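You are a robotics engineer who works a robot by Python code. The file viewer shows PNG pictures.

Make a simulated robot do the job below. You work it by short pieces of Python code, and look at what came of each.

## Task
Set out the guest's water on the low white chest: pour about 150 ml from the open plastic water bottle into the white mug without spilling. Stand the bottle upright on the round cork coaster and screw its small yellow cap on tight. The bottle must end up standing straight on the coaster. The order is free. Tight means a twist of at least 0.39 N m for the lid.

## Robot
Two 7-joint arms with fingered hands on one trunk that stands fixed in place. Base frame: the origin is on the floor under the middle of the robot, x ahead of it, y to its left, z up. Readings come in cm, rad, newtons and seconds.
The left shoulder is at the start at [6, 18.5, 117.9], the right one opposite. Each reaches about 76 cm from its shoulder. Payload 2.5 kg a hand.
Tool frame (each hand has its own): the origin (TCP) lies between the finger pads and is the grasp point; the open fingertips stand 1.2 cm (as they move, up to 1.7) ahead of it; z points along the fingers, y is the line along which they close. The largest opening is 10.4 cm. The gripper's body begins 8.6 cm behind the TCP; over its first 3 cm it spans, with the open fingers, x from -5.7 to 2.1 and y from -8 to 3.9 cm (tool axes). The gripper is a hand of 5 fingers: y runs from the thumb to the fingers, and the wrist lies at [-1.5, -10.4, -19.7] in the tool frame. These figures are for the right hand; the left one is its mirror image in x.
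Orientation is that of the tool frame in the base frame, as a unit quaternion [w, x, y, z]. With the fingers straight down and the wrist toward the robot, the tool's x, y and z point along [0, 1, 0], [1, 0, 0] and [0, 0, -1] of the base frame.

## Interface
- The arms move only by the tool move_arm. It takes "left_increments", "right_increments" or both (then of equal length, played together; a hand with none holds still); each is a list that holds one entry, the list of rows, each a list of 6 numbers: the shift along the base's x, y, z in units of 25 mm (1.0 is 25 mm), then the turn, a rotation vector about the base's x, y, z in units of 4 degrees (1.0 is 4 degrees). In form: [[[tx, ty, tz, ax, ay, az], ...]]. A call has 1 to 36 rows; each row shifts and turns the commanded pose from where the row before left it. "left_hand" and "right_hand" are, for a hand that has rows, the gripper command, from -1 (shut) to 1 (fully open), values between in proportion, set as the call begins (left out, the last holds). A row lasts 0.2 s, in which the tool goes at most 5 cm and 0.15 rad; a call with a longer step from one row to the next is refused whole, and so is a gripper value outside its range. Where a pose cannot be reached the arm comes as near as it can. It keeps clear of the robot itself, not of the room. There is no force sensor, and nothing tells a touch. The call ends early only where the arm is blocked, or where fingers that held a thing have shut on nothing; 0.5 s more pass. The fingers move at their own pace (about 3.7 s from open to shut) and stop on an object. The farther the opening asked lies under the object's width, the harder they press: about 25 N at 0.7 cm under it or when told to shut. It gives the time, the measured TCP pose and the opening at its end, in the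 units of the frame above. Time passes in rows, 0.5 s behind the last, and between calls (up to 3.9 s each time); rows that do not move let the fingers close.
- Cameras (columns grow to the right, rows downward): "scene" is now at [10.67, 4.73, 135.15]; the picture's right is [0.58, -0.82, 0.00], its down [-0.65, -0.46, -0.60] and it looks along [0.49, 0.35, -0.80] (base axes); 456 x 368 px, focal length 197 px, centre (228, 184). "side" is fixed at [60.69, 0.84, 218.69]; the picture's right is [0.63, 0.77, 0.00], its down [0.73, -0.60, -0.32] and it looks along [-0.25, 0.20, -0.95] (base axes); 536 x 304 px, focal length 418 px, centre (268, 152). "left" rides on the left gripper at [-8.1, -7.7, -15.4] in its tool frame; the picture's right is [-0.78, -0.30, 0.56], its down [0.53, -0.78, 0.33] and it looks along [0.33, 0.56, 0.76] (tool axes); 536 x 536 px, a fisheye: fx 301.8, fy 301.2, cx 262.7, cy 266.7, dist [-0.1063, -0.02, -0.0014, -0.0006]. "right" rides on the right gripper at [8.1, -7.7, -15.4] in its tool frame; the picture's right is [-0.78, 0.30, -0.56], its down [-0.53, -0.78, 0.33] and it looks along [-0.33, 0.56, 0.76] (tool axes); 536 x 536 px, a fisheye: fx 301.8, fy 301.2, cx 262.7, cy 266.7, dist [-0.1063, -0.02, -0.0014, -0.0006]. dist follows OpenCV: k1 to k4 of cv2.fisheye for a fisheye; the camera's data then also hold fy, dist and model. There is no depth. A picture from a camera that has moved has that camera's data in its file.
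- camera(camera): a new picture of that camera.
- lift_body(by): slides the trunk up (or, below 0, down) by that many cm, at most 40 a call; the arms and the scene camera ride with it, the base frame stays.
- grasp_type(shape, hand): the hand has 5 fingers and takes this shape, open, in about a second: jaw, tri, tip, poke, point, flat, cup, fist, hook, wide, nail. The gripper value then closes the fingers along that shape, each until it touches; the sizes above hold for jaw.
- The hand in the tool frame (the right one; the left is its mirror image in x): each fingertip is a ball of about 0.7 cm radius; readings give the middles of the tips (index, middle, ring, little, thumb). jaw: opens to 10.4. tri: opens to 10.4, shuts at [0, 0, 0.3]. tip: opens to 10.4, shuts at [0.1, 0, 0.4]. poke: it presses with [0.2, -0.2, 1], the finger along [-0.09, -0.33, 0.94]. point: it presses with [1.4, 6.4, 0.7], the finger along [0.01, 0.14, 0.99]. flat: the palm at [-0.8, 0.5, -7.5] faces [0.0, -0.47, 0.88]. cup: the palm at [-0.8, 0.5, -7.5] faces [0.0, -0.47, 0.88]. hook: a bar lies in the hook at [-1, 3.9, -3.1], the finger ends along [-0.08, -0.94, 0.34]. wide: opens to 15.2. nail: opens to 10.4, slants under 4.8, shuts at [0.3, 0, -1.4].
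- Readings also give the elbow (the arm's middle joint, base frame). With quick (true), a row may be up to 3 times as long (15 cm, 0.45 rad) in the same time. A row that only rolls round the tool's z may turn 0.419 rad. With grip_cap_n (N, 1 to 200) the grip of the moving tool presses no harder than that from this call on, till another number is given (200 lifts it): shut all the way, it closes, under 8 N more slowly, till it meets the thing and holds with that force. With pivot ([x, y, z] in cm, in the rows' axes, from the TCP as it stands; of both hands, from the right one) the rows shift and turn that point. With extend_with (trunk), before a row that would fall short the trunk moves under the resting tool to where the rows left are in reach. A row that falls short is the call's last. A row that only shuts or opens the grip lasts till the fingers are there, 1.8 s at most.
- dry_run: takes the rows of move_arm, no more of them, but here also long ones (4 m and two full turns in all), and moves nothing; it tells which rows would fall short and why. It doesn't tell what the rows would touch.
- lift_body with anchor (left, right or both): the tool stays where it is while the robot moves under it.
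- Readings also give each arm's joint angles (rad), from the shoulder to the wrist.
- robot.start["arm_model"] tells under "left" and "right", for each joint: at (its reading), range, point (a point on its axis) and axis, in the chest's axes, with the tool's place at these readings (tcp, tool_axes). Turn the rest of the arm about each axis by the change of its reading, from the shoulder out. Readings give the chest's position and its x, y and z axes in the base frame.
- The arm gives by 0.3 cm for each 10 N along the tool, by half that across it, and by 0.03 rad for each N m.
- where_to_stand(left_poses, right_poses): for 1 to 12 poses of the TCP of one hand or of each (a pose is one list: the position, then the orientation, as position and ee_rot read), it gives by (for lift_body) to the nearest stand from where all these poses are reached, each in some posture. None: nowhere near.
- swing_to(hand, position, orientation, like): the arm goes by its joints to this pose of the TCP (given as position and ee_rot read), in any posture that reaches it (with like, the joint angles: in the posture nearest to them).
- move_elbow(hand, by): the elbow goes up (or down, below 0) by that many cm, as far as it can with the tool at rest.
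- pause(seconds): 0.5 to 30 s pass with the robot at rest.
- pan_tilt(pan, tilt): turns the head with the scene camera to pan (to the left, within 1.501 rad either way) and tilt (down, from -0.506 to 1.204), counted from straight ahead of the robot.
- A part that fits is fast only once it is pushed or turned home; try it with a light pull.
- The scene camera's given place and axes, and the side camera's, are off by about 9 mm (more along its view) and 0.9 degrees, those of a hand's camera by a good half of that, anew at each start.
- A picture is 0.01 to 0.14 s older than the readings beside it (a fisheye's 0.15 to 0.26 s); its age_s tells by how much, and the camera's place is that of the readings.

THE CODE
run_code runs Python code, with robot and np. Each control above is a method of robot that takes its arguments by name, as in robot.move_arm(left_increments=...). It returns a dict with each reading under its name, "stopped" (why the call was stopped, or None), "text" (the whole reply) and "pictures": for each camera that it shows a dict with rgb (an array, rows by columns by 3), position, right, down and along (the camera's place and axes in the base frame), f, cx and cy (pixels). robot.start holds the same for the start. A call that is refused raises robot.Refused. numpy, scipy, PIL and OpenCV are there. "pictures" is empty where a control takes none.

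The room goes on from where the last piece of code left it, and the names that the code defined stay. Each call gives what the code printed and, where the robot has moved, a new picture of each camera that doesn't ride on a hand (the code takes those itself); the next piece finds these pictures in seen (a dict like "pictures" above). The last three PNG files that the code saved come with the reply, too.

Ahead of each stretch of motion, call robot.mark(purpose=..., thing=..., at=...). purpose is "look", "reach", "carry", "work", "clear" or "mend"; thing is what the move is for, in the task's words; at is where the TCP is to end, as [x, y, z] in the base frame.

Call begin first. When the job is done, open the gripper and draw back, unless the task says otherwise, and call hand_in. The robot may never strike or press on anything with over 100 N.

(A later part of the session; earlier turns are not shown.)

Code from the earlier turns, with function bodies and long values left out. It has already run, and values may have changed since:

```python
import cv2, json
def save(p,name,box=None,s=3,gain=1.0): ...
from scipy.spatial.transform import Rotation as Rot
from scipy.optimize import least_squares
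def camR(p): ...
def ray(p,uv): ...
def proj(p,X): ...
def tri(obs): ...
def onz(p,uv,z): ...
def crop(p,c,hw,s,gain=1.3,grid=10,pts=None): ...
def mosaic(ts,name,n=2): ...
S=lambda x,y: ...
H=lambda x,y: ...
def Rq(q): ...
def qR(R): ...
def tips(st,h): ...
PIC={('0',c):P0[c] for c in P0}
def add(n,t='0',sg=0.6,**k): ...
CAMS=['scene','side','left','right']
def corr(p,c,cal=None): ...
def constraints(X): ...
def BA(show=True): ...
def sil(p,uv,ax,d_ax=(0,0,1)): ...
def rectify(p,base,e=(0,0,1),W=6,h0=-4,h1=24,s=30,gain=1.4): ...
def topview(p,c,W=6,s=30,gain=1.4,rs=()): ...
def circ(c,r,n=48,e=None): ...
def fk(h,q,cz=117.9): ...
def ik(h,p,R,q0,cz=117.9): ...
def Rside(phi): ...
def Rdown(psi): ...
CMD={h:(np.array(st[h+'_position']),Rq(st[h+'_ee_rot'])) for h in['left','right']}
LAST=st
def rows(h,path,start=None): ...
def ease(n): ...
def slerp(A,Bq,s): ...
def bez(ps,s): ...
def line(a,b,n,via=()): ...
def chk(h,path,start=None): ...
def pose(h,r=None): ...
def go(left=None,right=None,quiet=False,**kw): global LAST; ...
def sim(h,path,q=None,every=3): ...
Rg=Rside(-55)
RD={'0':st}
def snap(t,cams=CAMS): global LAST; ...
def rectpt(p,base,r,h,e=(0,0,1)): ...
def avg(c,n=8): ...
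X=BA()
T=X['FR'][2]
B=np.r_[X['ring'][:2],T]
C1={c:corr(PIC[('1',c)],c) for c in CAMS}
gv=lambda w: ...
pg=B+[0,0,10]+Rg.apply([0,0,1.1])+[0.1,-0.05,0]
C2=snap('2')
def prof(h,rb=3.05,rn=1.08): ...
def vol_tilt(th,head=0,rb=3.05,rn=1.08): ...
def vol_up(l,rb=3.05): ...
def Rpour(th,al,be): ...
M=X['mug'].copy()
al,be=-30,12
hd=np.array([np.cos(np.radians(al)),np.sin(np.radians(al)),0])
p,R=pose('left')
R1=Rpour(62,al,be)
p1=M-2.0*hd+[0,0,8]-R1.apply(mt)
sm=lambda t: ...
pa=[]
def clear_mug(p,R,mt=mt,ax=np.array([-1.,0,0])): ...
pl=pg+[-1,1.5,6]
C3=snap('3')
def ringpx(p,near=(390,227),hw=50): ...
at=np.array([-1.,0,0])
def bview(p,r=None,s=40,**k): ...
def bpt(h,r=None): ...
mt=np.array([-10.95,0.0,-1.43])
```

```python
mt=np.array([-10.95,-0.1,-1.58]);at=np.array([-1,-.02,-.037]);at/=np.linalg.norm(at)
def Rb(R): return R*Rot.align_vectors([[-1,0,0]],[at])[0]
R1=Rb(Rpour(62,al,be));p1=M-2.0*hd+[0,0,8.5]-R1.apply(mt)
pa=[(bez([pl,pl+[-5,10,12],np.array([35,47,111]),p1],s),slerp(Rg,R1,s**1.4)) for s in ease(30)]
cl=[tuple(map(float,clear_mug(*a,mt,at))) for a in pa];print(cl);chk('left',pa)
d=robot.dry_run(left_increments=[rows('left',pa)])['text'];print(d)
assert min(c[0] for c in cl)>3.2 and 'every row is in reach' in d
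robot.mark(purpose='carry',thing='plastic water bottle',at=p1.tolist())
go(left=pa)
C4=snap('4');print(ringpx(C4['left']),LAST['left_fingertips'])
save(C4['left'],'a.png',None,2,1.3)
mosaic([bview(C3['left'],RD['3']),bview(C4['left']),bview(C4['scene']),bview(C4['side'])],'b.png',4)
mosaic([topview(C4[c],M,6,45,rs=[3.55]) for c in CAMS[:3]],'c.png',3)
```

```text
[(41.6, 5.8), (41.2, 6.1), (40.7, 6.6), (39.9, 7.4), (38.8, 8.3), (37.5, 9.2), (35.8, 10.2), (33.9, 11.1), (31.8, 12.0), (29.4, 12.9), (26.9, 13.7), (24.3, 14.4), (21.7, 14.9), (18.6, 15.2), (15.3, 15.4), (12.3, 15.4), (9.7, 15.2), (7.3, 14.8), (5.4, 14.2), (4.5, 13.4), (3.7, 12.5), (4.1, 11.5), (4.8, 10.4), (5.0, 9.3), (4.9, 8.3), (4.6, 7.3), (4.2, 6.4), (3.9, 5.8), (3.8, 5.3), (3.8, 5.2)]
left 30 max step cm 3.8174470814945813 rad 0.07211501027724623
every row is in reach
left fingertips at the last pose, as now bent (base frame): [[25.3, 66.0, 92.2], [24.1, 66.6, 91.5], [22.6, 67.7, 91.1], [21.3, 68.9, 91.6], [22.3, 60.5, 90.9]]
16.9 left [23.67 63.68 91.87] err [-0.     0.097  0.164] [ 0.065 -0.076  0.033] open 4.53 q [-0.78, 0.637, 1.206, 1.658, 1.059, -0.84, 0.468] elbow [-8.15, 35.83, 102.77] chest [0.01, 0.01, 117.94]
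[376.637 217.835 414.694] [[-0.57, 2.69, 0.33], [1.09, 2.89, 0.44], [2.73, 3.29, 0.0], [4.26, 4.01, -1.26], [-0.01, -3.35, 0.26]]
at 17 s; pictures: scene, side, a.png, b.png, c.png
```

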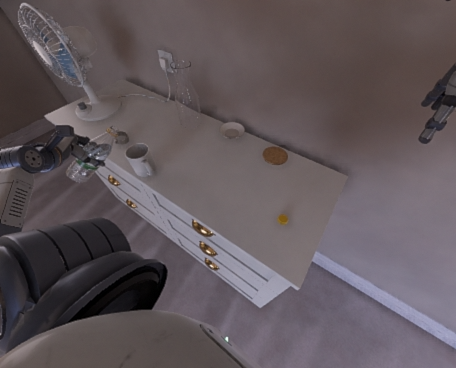

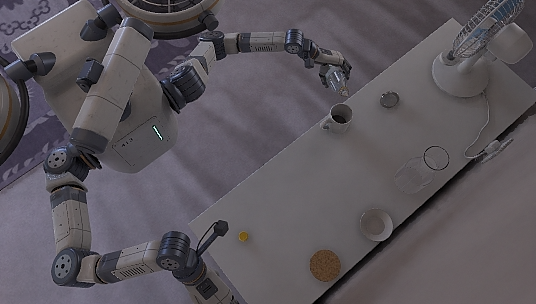

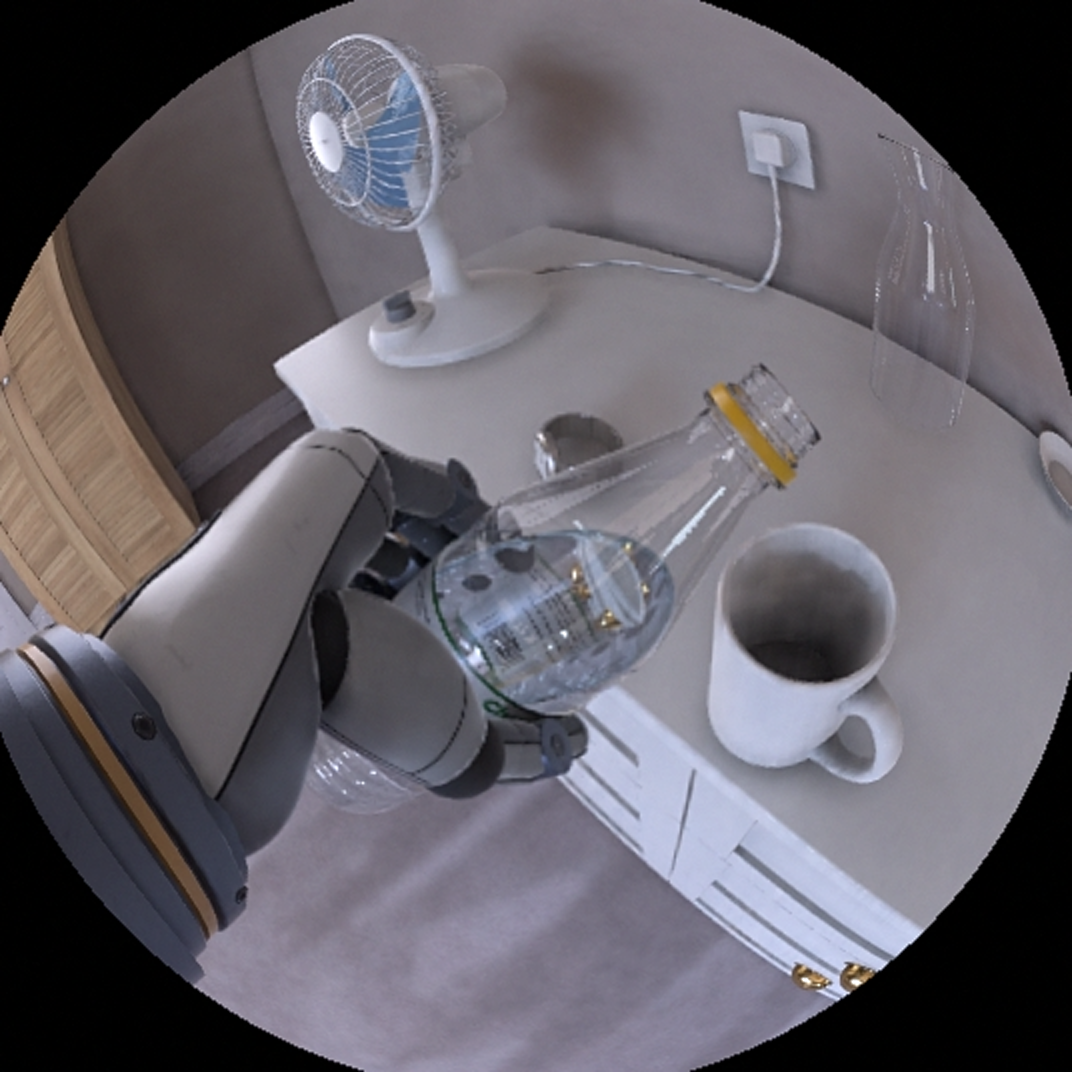

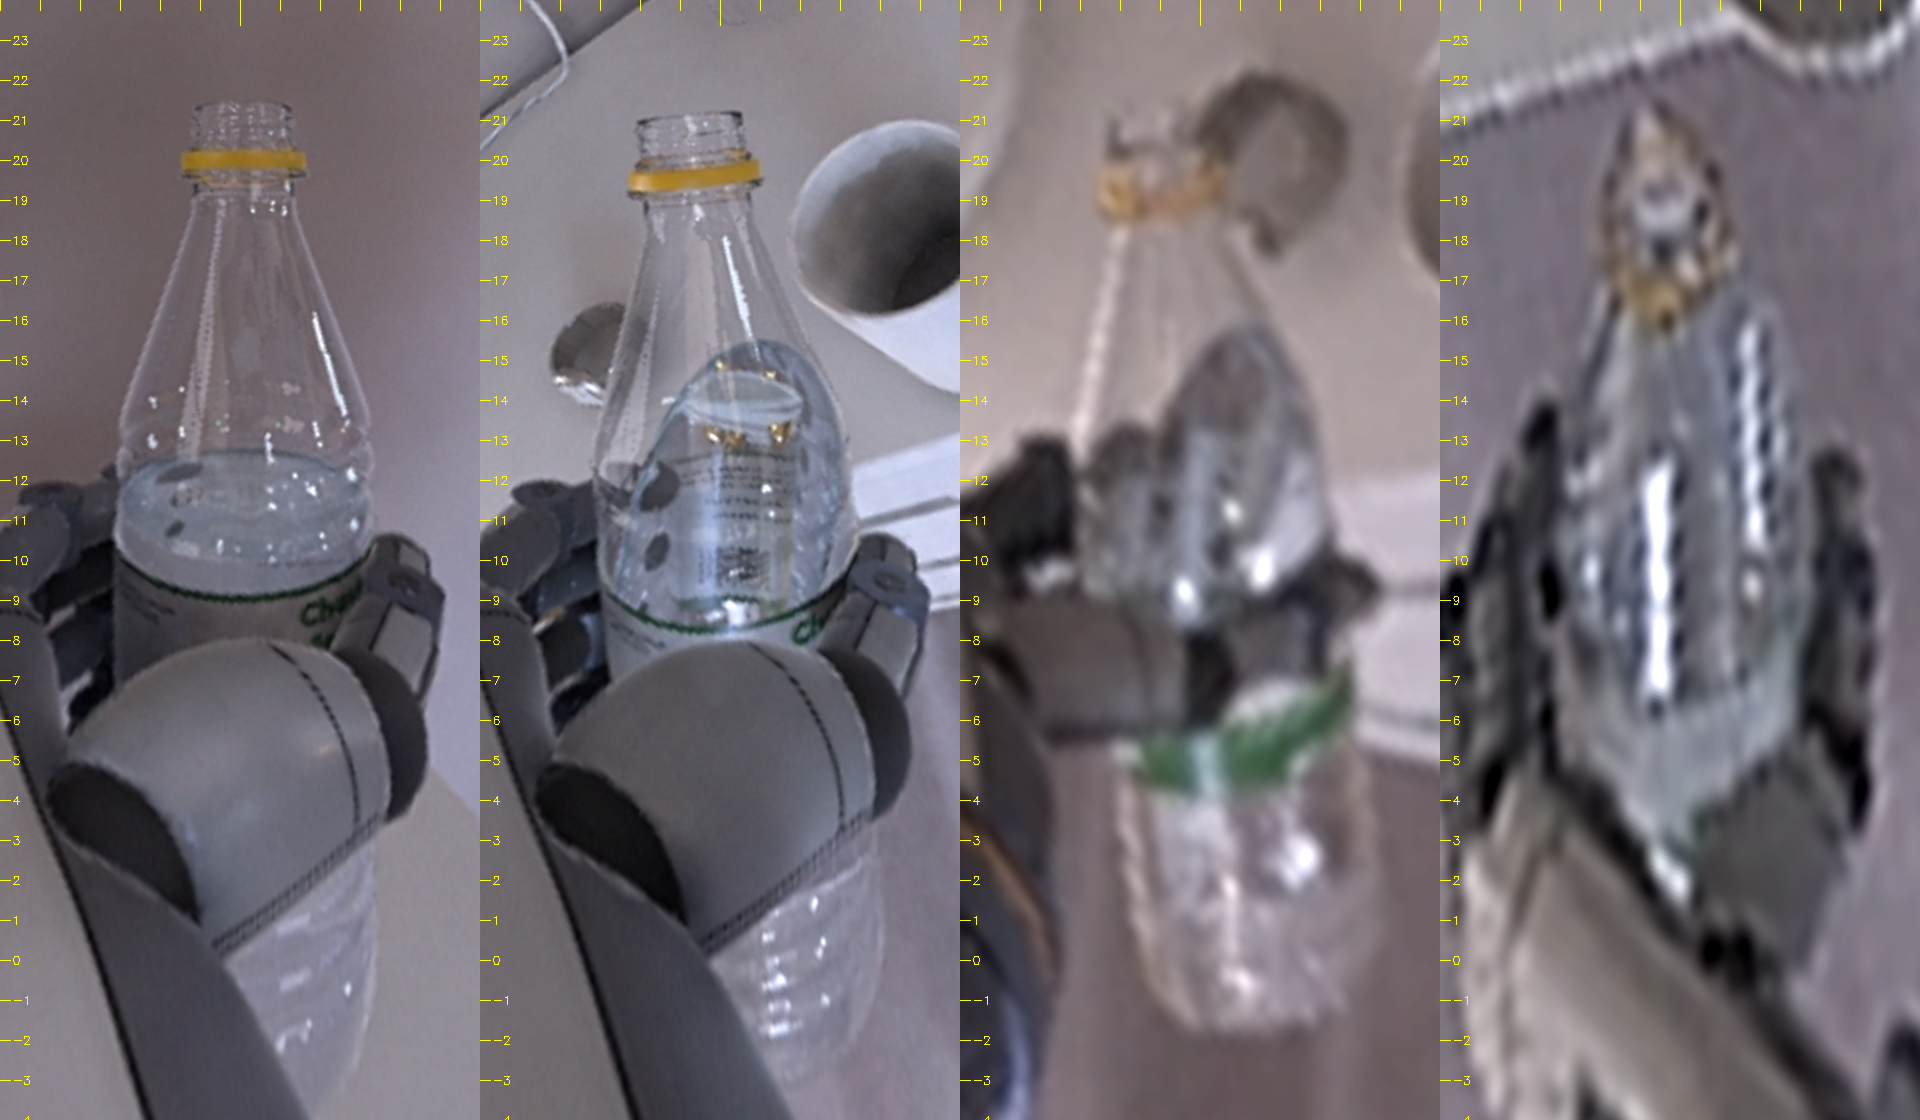

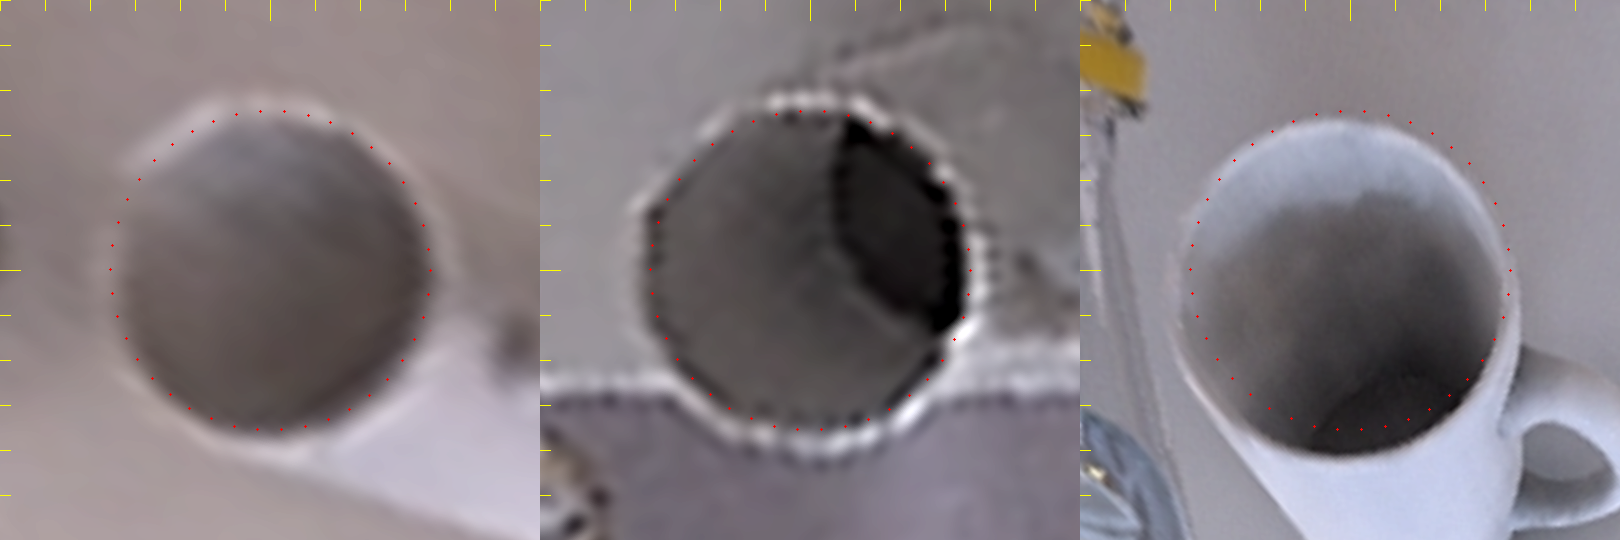

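```python
def tvpt(p,c,px,py,W,s): return proj(p,np.array(c)+[-(py-W*s)/s,-(px-W*s)/s,0])
add('mug','4',left=tvpt(C4['left'],M,1346-1080,289,6,45))
add('FL','4',sg=1,left=H(274,364));add('BL','4',sg=1.5,left=H(545,226))
def fitb(ringobs,lineobs,r=None,x0=None):
    q,R=pose('left',r)
    def f(x):
        a=np.array([-1,x[3],x[4]]);a/=np.linalg.norm(a);m=q+R.apply(x[:3]);e=R.apply(a);res=[]
        for p,uv,s in ringobs: res+=list((proj(p,m-1.35*e)-uv)/s)
        for p,uv,s in lineobs:
            o,d=ray(p,uv);n=np.cross(d,e);res.append(np.dot(o-m,n)/np.linalg.norm(n)/s)
        return res
    s=least_squares(f,np.r_[mt,at[1:]]);a=np.array([-1,s.x[3],s.x[4]]);print('fit res',s.fun)
    return s.x[:3],a/np.linalg.norm(a)
def bpx(p,px,py,r=None):
    q,R=pose('left',r);e=R.apply(at);return rectpt(p,q+R.apply(mt)-21.2*e,(px%480-240)/40,24-py/40,e)
ro=[('left',bpx(C4['left'],694,182),1),('scene',bpx(C4['scene'],1163,187),.5),('side',bpx(C4['side'],1668,243),.7)]
lo=[('left',bpx(C4['left'],720.5,480),.04),('scene',bpx(C4['scene'],1203,480),.15),('scene',bpx(C4['scene'],1257,900),.15),('side',bpx(C4['side'],1686,560),.15)]
X=BA();M=X['mug'].copy();T=X['FR'][2]
C4={c:corr(PIC[('4',c)],c) for c in CAMS}
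mt,at=fitb([(C4[c],u,s) for c,u,s in ro],[(C4[c],u,s) for c,u,s in lo]);print(mt,at)
def btilt(r=None):
    e=pose('left',r)[1].apply(at);return np.degrees(np.arccos(e[2])),np.degrees(np.arctan2(e[1],e[0]))
print(btilt(),bpt(21.2)-M)
mosaic([bview(C4['left']),bview(C4['scene']),bview(C4['side'])],'b.png',3)
pts=np.vstack([circ(M,3.55),circ(M,3.85),circ(np.r_[M[:2],T+.6],3.3),circ(np.r_[M[:2],T],3.5)])
mosaic([crop(C4['left'],(400,325),75,5,1.3,10,proj(C4['left'],pts)),crop(C4['left'],(400,325),75,5,3,10)],'c.png')
```

```text
cost 30.762284079972268 109
scene [-0.049 -0.542 -0.233] [-0.28   0.253  0.282]
side [-0.073 -0.369 -0.698] [-0.291  0.794 -0.049]
left [ 0.178 -0.133 -0.67 ] [-0.376 -0.41   0.213]
right [-0.32   0.573 -0.201] [-0.084 -0.634 -0.759]
BL [ 73.005 124.821  80.017] [0.347 0.496 0.224]
BR [73.095 -4.781 80.016] [0.253 0.144 0.225]
FL [ 28.224 124.784  80.025] [0.238 0.487 0.223]
FR [28.323 -4.828 80.018] [0.139 0.132 0.219]
cap [43.076  7.045 81.448] [0.115 0.106 0.195]
carafe [ 64.112  63.255 104.58 ] [0.305 0.414 0.445]
coaster [67.029 21.528 80.34 ] [0.185 0.124 0.258]
dish [68.467 43.185 81.57 ] [0.217 0.176 0.267]
dishb [68.235 43.183 80.256] [0.214 0.204 0.242]
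lid [38.408 79.006 81.303] [0.312 0.856 0.943]
mouth [ 58.785   7.191 101.191] [0.097 0.064 0.086]
mug [33.097 58.025 89.13 ] [0.146 0.132 0.23 ]
ring [58.785  7.187 99.834] [0.096 0.063 0.085]
water [58.783  7.185 91.811] [0.097 0.064 0.097]
res ('0', 'scene') dish [0.366 1.184]
res ('0', 'side') dish [0.371 0.93 ]
res ('1', 'left') dish [-0.077 -1.683]
res ('1', 'left') dishb [ 0.103 -1.624]
fit res [ 0.046  0.132 -0.536 -0.246  0.387  0.705 -0.217  0.487 -0.056  0.367]
[-10.504  -0.079  -3.018] [-0.981 -0.012 -0.195]
(np.float64(52.94246773958022), np.float64(-31.852579967191886)) [-2.588  1.216 10.018]
at 17 s; pictures: b.png, c.png
```

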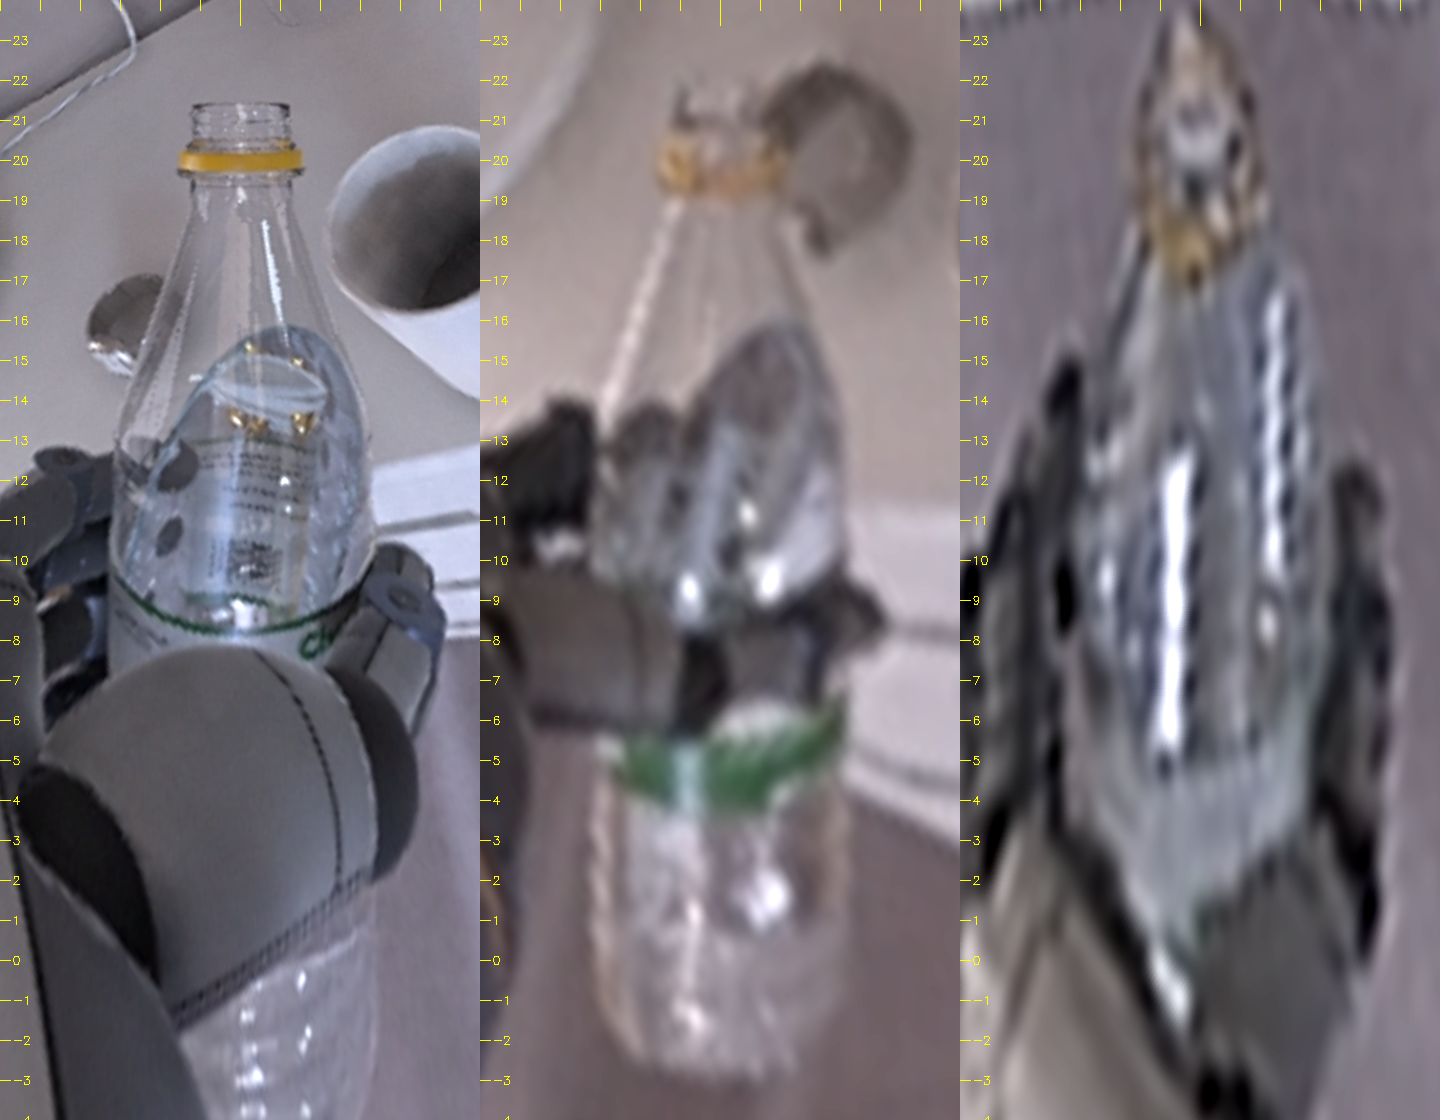

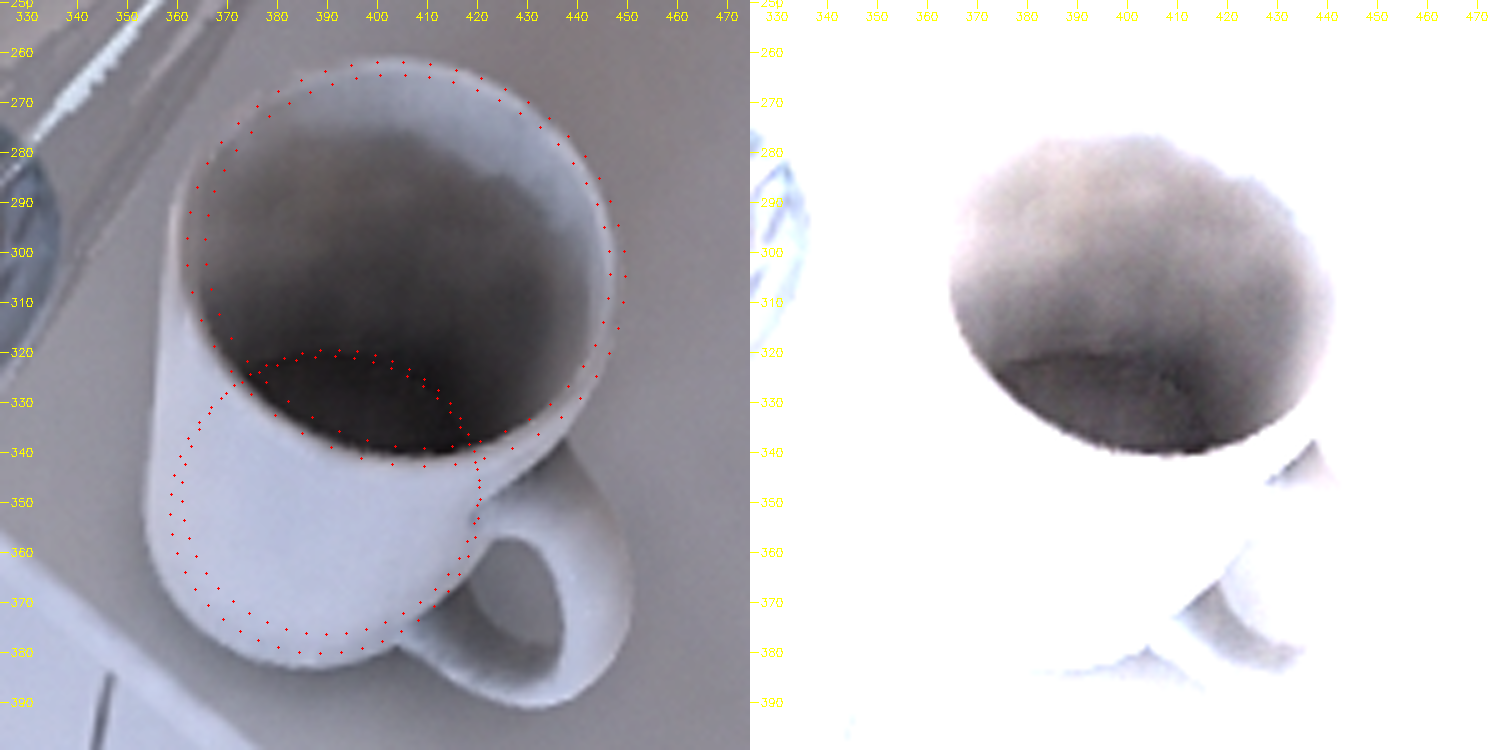

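```python
print(ringpx(snap('4b',['left'])['left']))
robot.mark(purpose='work',thing='plastic water bottle',at=CMD['left'][0].tolist())
go(left=[CMD['left']]*2,left_hand=-1,grip_cap_n=200)
C5=snap('5');print(ringpx(C5['left']),LAST['left_fingertips'])
mosaic([bview(C5['left']),bview(C5['scene']),bview(C5['side'])],'b.png',3)
```

```text
[376.62  217.821 414.737]
17.3 left [23.68 63.67 91.89] err [0.01  0.087 0.184] [ 0.065 -0.076  0.033] open 4.54 q [-0.778, 0.637, 1.206, 1.658, 1.059, -0.84, 0.469] elbow [-8.03, 36.16, 102.83] chest [0.01, 0.0, 117.94]
[375.598 216.722 413.676] [[-0.57, 2.69, 0.33], [1.09, 2.89, 0.44], [2.73, 3.29, 0.0], [4.26, 4.01, -1.26], [-0.1, -3.39, 0.35]]
at 17 s; pictures: scene, side, b.png
```

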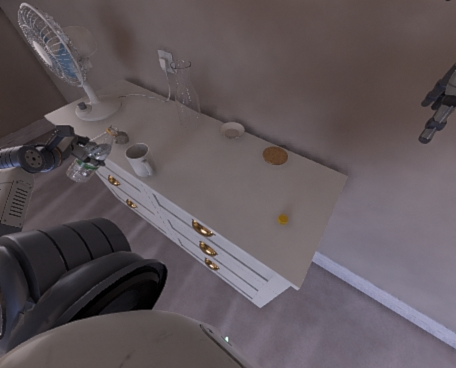

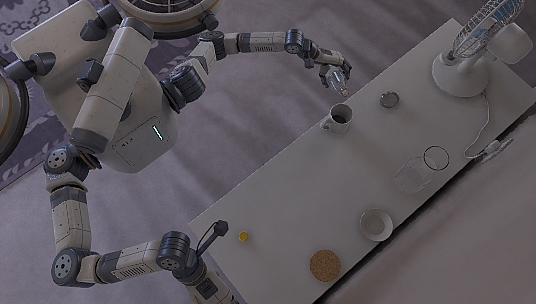

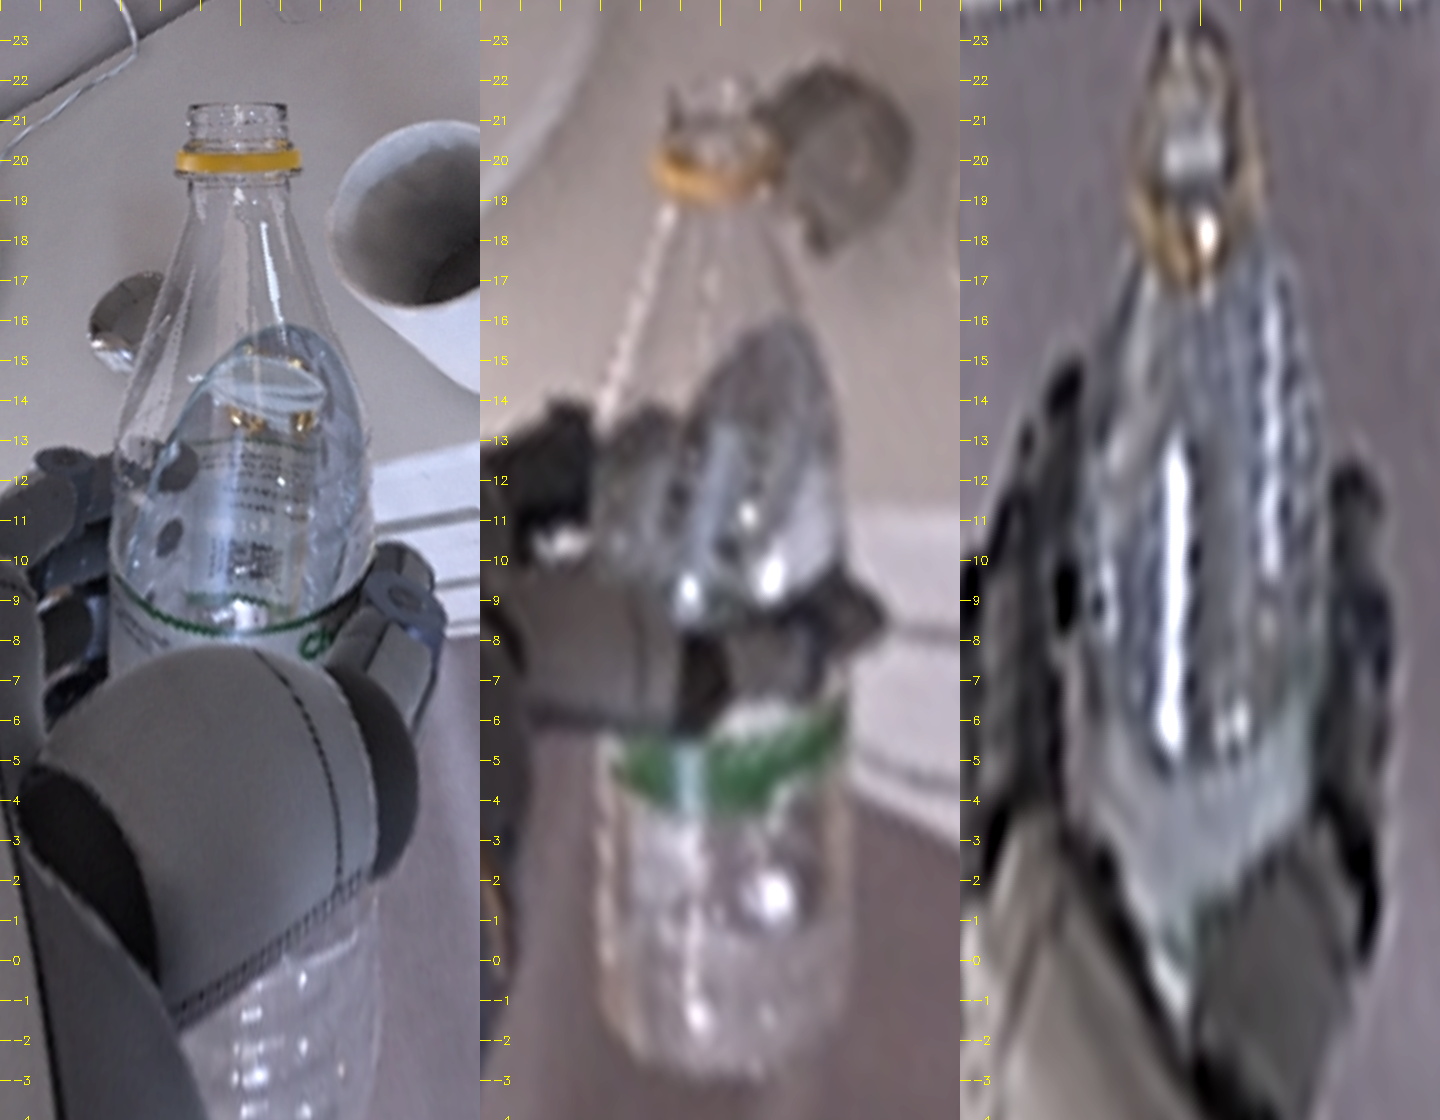

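```python
be=60
def ppose(th,back,up,be_=None):
    R=Rb(Rpour(th,al,be if be_ is None else be_));return (M-back*hd+[0,0,up]-R.apply(mt),R)
def mline(a,b,n,lin=False):
    ma=a[0]+a[1].apply(mt);mb=b[0]+b[1].apply(mt);out=[]
    for s in (np.arange(1,n+1)/n if lin else ease(n)):
        R=slerp(a[1],b[1],s);out.append((ma+(mb-ma)*s-R.apply(mt),R))
    return out
pa=mline(CMD['left'],ppose(76,1.4,3.9),12);chk('left',pa)
cl=[tuple(map(float,clear_mug(*a,mt,at))) for a in pa];print(cl)
print('cam',pa[-1][0]+pa[-1][1].apply([-8.1,-7.7,-15.4]));sim('left',pa,every=6)
d=robot.dry_run(left_increments=[rows('left',pa)])['text'];print(d)
assert min(c[0] for c in cl)>1.2 and 'every row is in reach' in d
robot.mark(purpose='work',thing='pour water from the bottle into the white mug',at=pa[-1][0].tolist())
go(left=pa)
C6=snap('6');print(ringpx(C6['left']),LAST['left_fingertips'])
save(C6['left'],'a.png',None,2,1.3)
mosaic([bview(C6['left']),bview(C6['scene']),bview(C6['side'])],'b.png',3)
```

```text
left 12 max step cm 0.32133915362201776 rad 0.11393859781309879
[(4.0, 3.6), (3.9, 3.6), (3.8, 3.7), (3.6, 3.8), (3.4, 3.9), (3.1, 4.0), (2.7, 4.2), (2.3, 4.4), (2.0, 4.5), (1.7, 4.3), (1.5, 4.2), (1.4, 4.2)]
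cam [24.709 45.856 92.766]
0 [23.7 63.6 91.7] [-0.75  0.62  1.2   1.67  1.02 -0.84  0.47] 0.0 elb [ -8.  36. 102.] wr [  9.  55. 106.]
6 [23.5 64.7 90.5] [-0.33  0.2   1.13  1.83  0.2  -0.49  0.46] 0.0 elb [-2. 26. 93.] wr [12. 47. 98.]
11 [23.2 64.6 89.9] [-0.04 -0.03  1.24  1.7  -0.12 -0.01  0.3 ] 0.0 elb [ 6. 20. 91.] wr [14. 44. 91.]
every row is in reach
left fingertips at the last pose, as now bent (base frame): [[24.0, 66.2, 92.2], [22.4, 66.9, 92.1], [20.8, 67.2, 92.3], [19.0, 67.3, 93.4], [23.2, 63.0, 87.0]]
20.0 left [23.2  64.68 89.89] err [-0.018  0.07  -0.024] [-0.212  0.164 -0.01 ] open 4.34 q [-0.047, -0.026, 1.236, 1.709, -0.274, -0.017, 0.463] elbow [5.46, 19.81, 91.05] chest [0.01, 0.0, 117.94]
[372.295 208.844 367.228] [[-0.57, 2.69, 0.33], [1.12, 2.77, 0.4], [2.8, 3.1, -0.05], [4.26, 4.01, -1.26], [-0.24, -3.42, 0.26]]
at 20 s; pictures: scene, side, a.png, b.png
```

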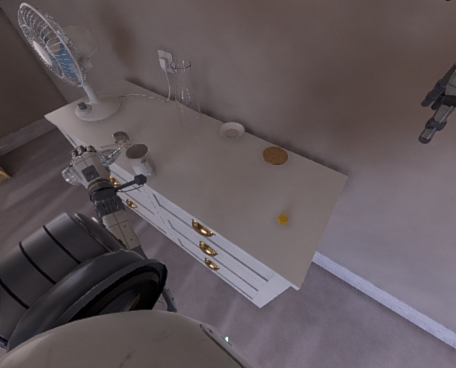

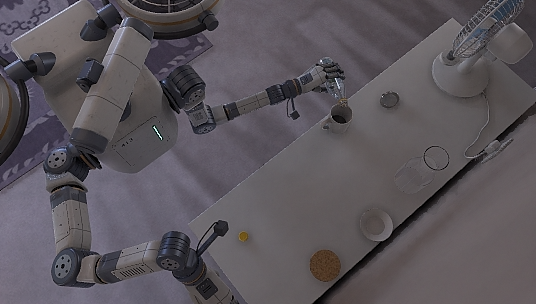

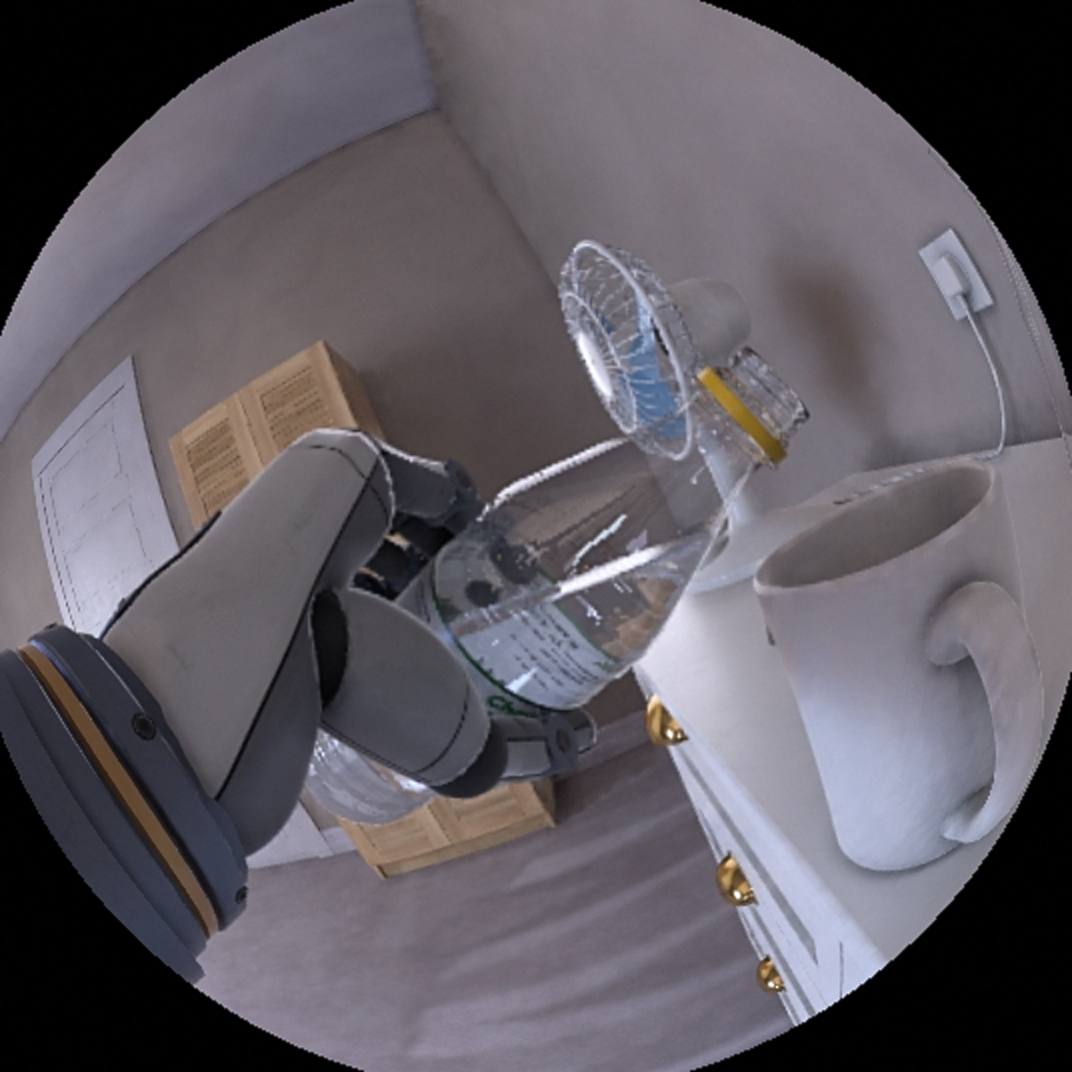

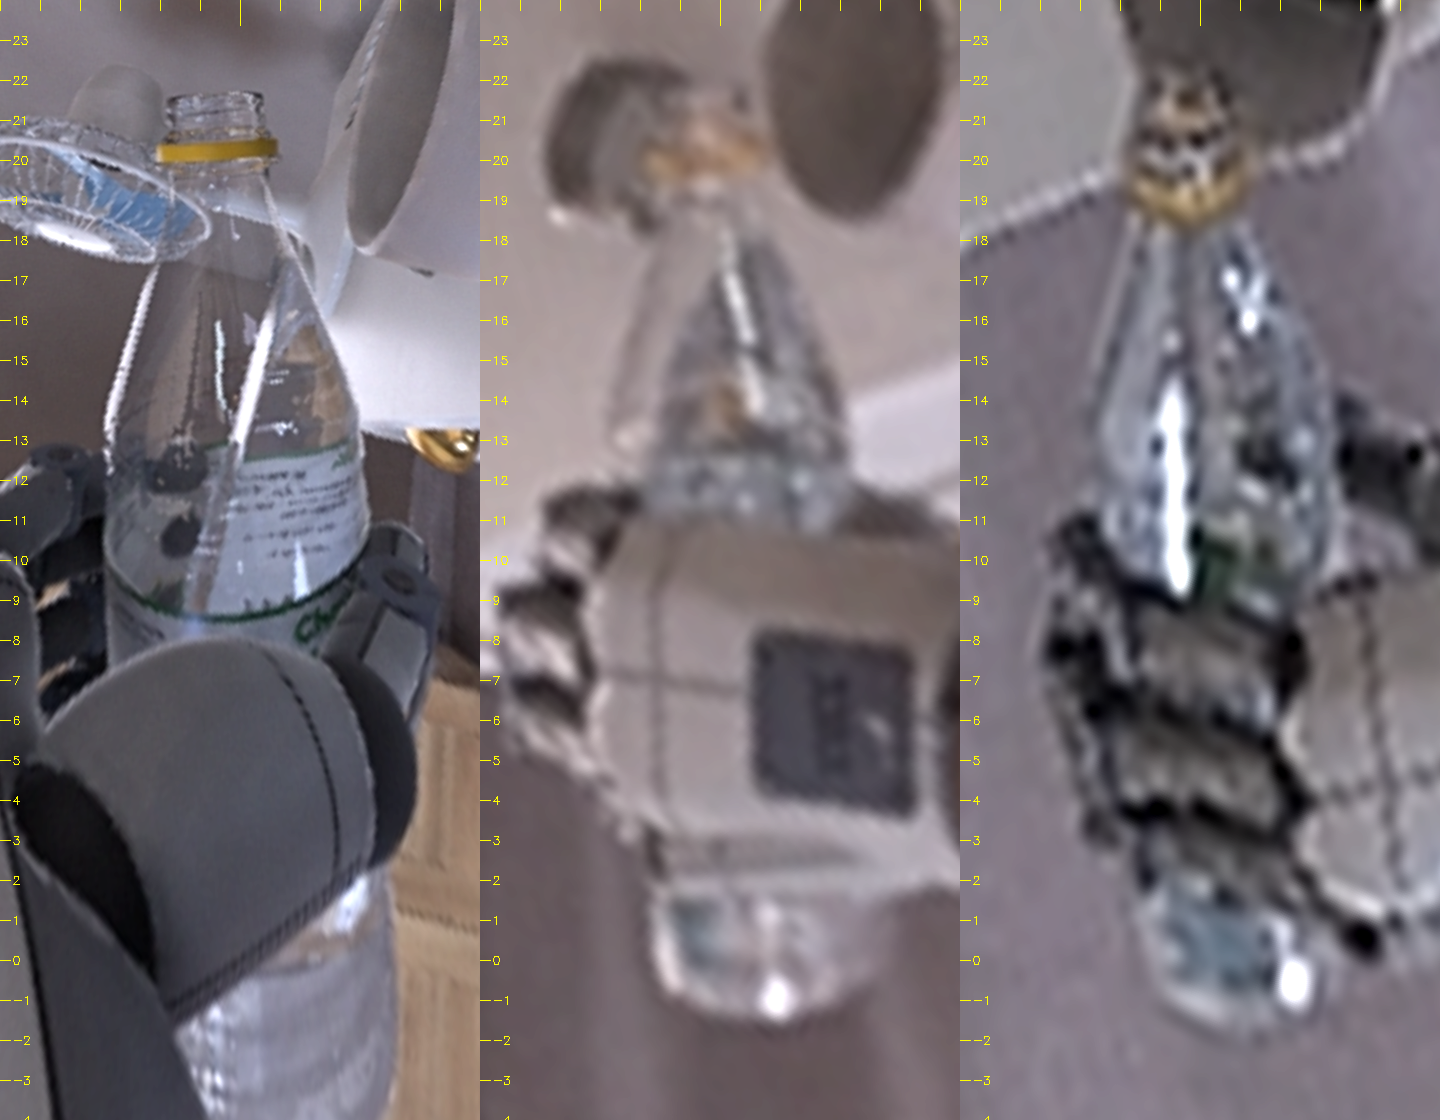

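```python
ro=[('left',bpx(C6['left'],217,156),1),('scene',bpx(C6['scene'],707,160),.5),('side',bpx(C6['side'],1189,160),.7)]
lo=[('left',bpx(C6['left'],234,480),.04),('scene',bpx(C6['scene'],727,440),.15),('side',bpx(C6['side'],1217,480),.15),('side',bpx(C6['side'],1258,920),.3),('scene',bpx(C6['scene'],772,920),.3)]
mt,at=fitb([(C6[c],u,s) for c,u,s in ro],[(C6[c],u,s) for c,u,s in lo]);print(mt,at,btilt(),bpt(21.2)-M)
def vview(p,c,x0=-14,x1=6,z0=-10,z1=8,s=50,gain=1.4,h=None):
    h=hd if h is None else h
    xx,zz=np.meshgrid(x0+np.arange((x1-x0)*s)/s,z1-np.arange((z1-z0)*s)/s)
    q=proj(p,np.array(c)+xx[...,None]*h+zz[...,None]*[0,0,1]).astype(np.float32)
    t=cv2.remap(p['rgb'],q[...,0],q[...,1],cv2.INTER_CUBIC);t=np.clip(t*gain,0,255).astype(np.uint8)
    for z in range(z0,z1): y=(z1-z)*s;cv2.line(t,(0,y),(10,y),(255,255,0));cv2.putText(t,str(z),(12,y+4),0,.4,(255,255,0))
    for x in range(x0,x1): y=(x-x0)*s;cv2.line(t,(y,0),(y,10),(255,255,0));cv2.putText(t,str(x),(y-8,24),0,.4,(255,255,0))
    return t
mosaic([vview(C6['left'],M)],'a.png',1)
mosaic([bview(C6['left']),bview(C6['scene']),bview(C6['side'])],'b.png',3)
mosaic([rectify(C6['left'],np.r_[M[:2],T],W=6,h0=-5,h1=13,s=50),rectify(C4['left'],np.r_[M[:2],T],W=6,h0=-5,h1=13,s=50)],'c.png')
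```

```text
fit res [ 0.303  0.076 -0.421 -0.773 -0.796 -0.757 -0.125  0.23  -0.509  0.026  0.471]
[-10.712   0.506  -3.32 ] [-0.984  0.071 -0.164] (np.float64(72.87795813015474), np.float64(-25.78947624013604)) [-1.103  0.798  4.553]
at 20 s; pictures: a.png, b.png, c.png
```

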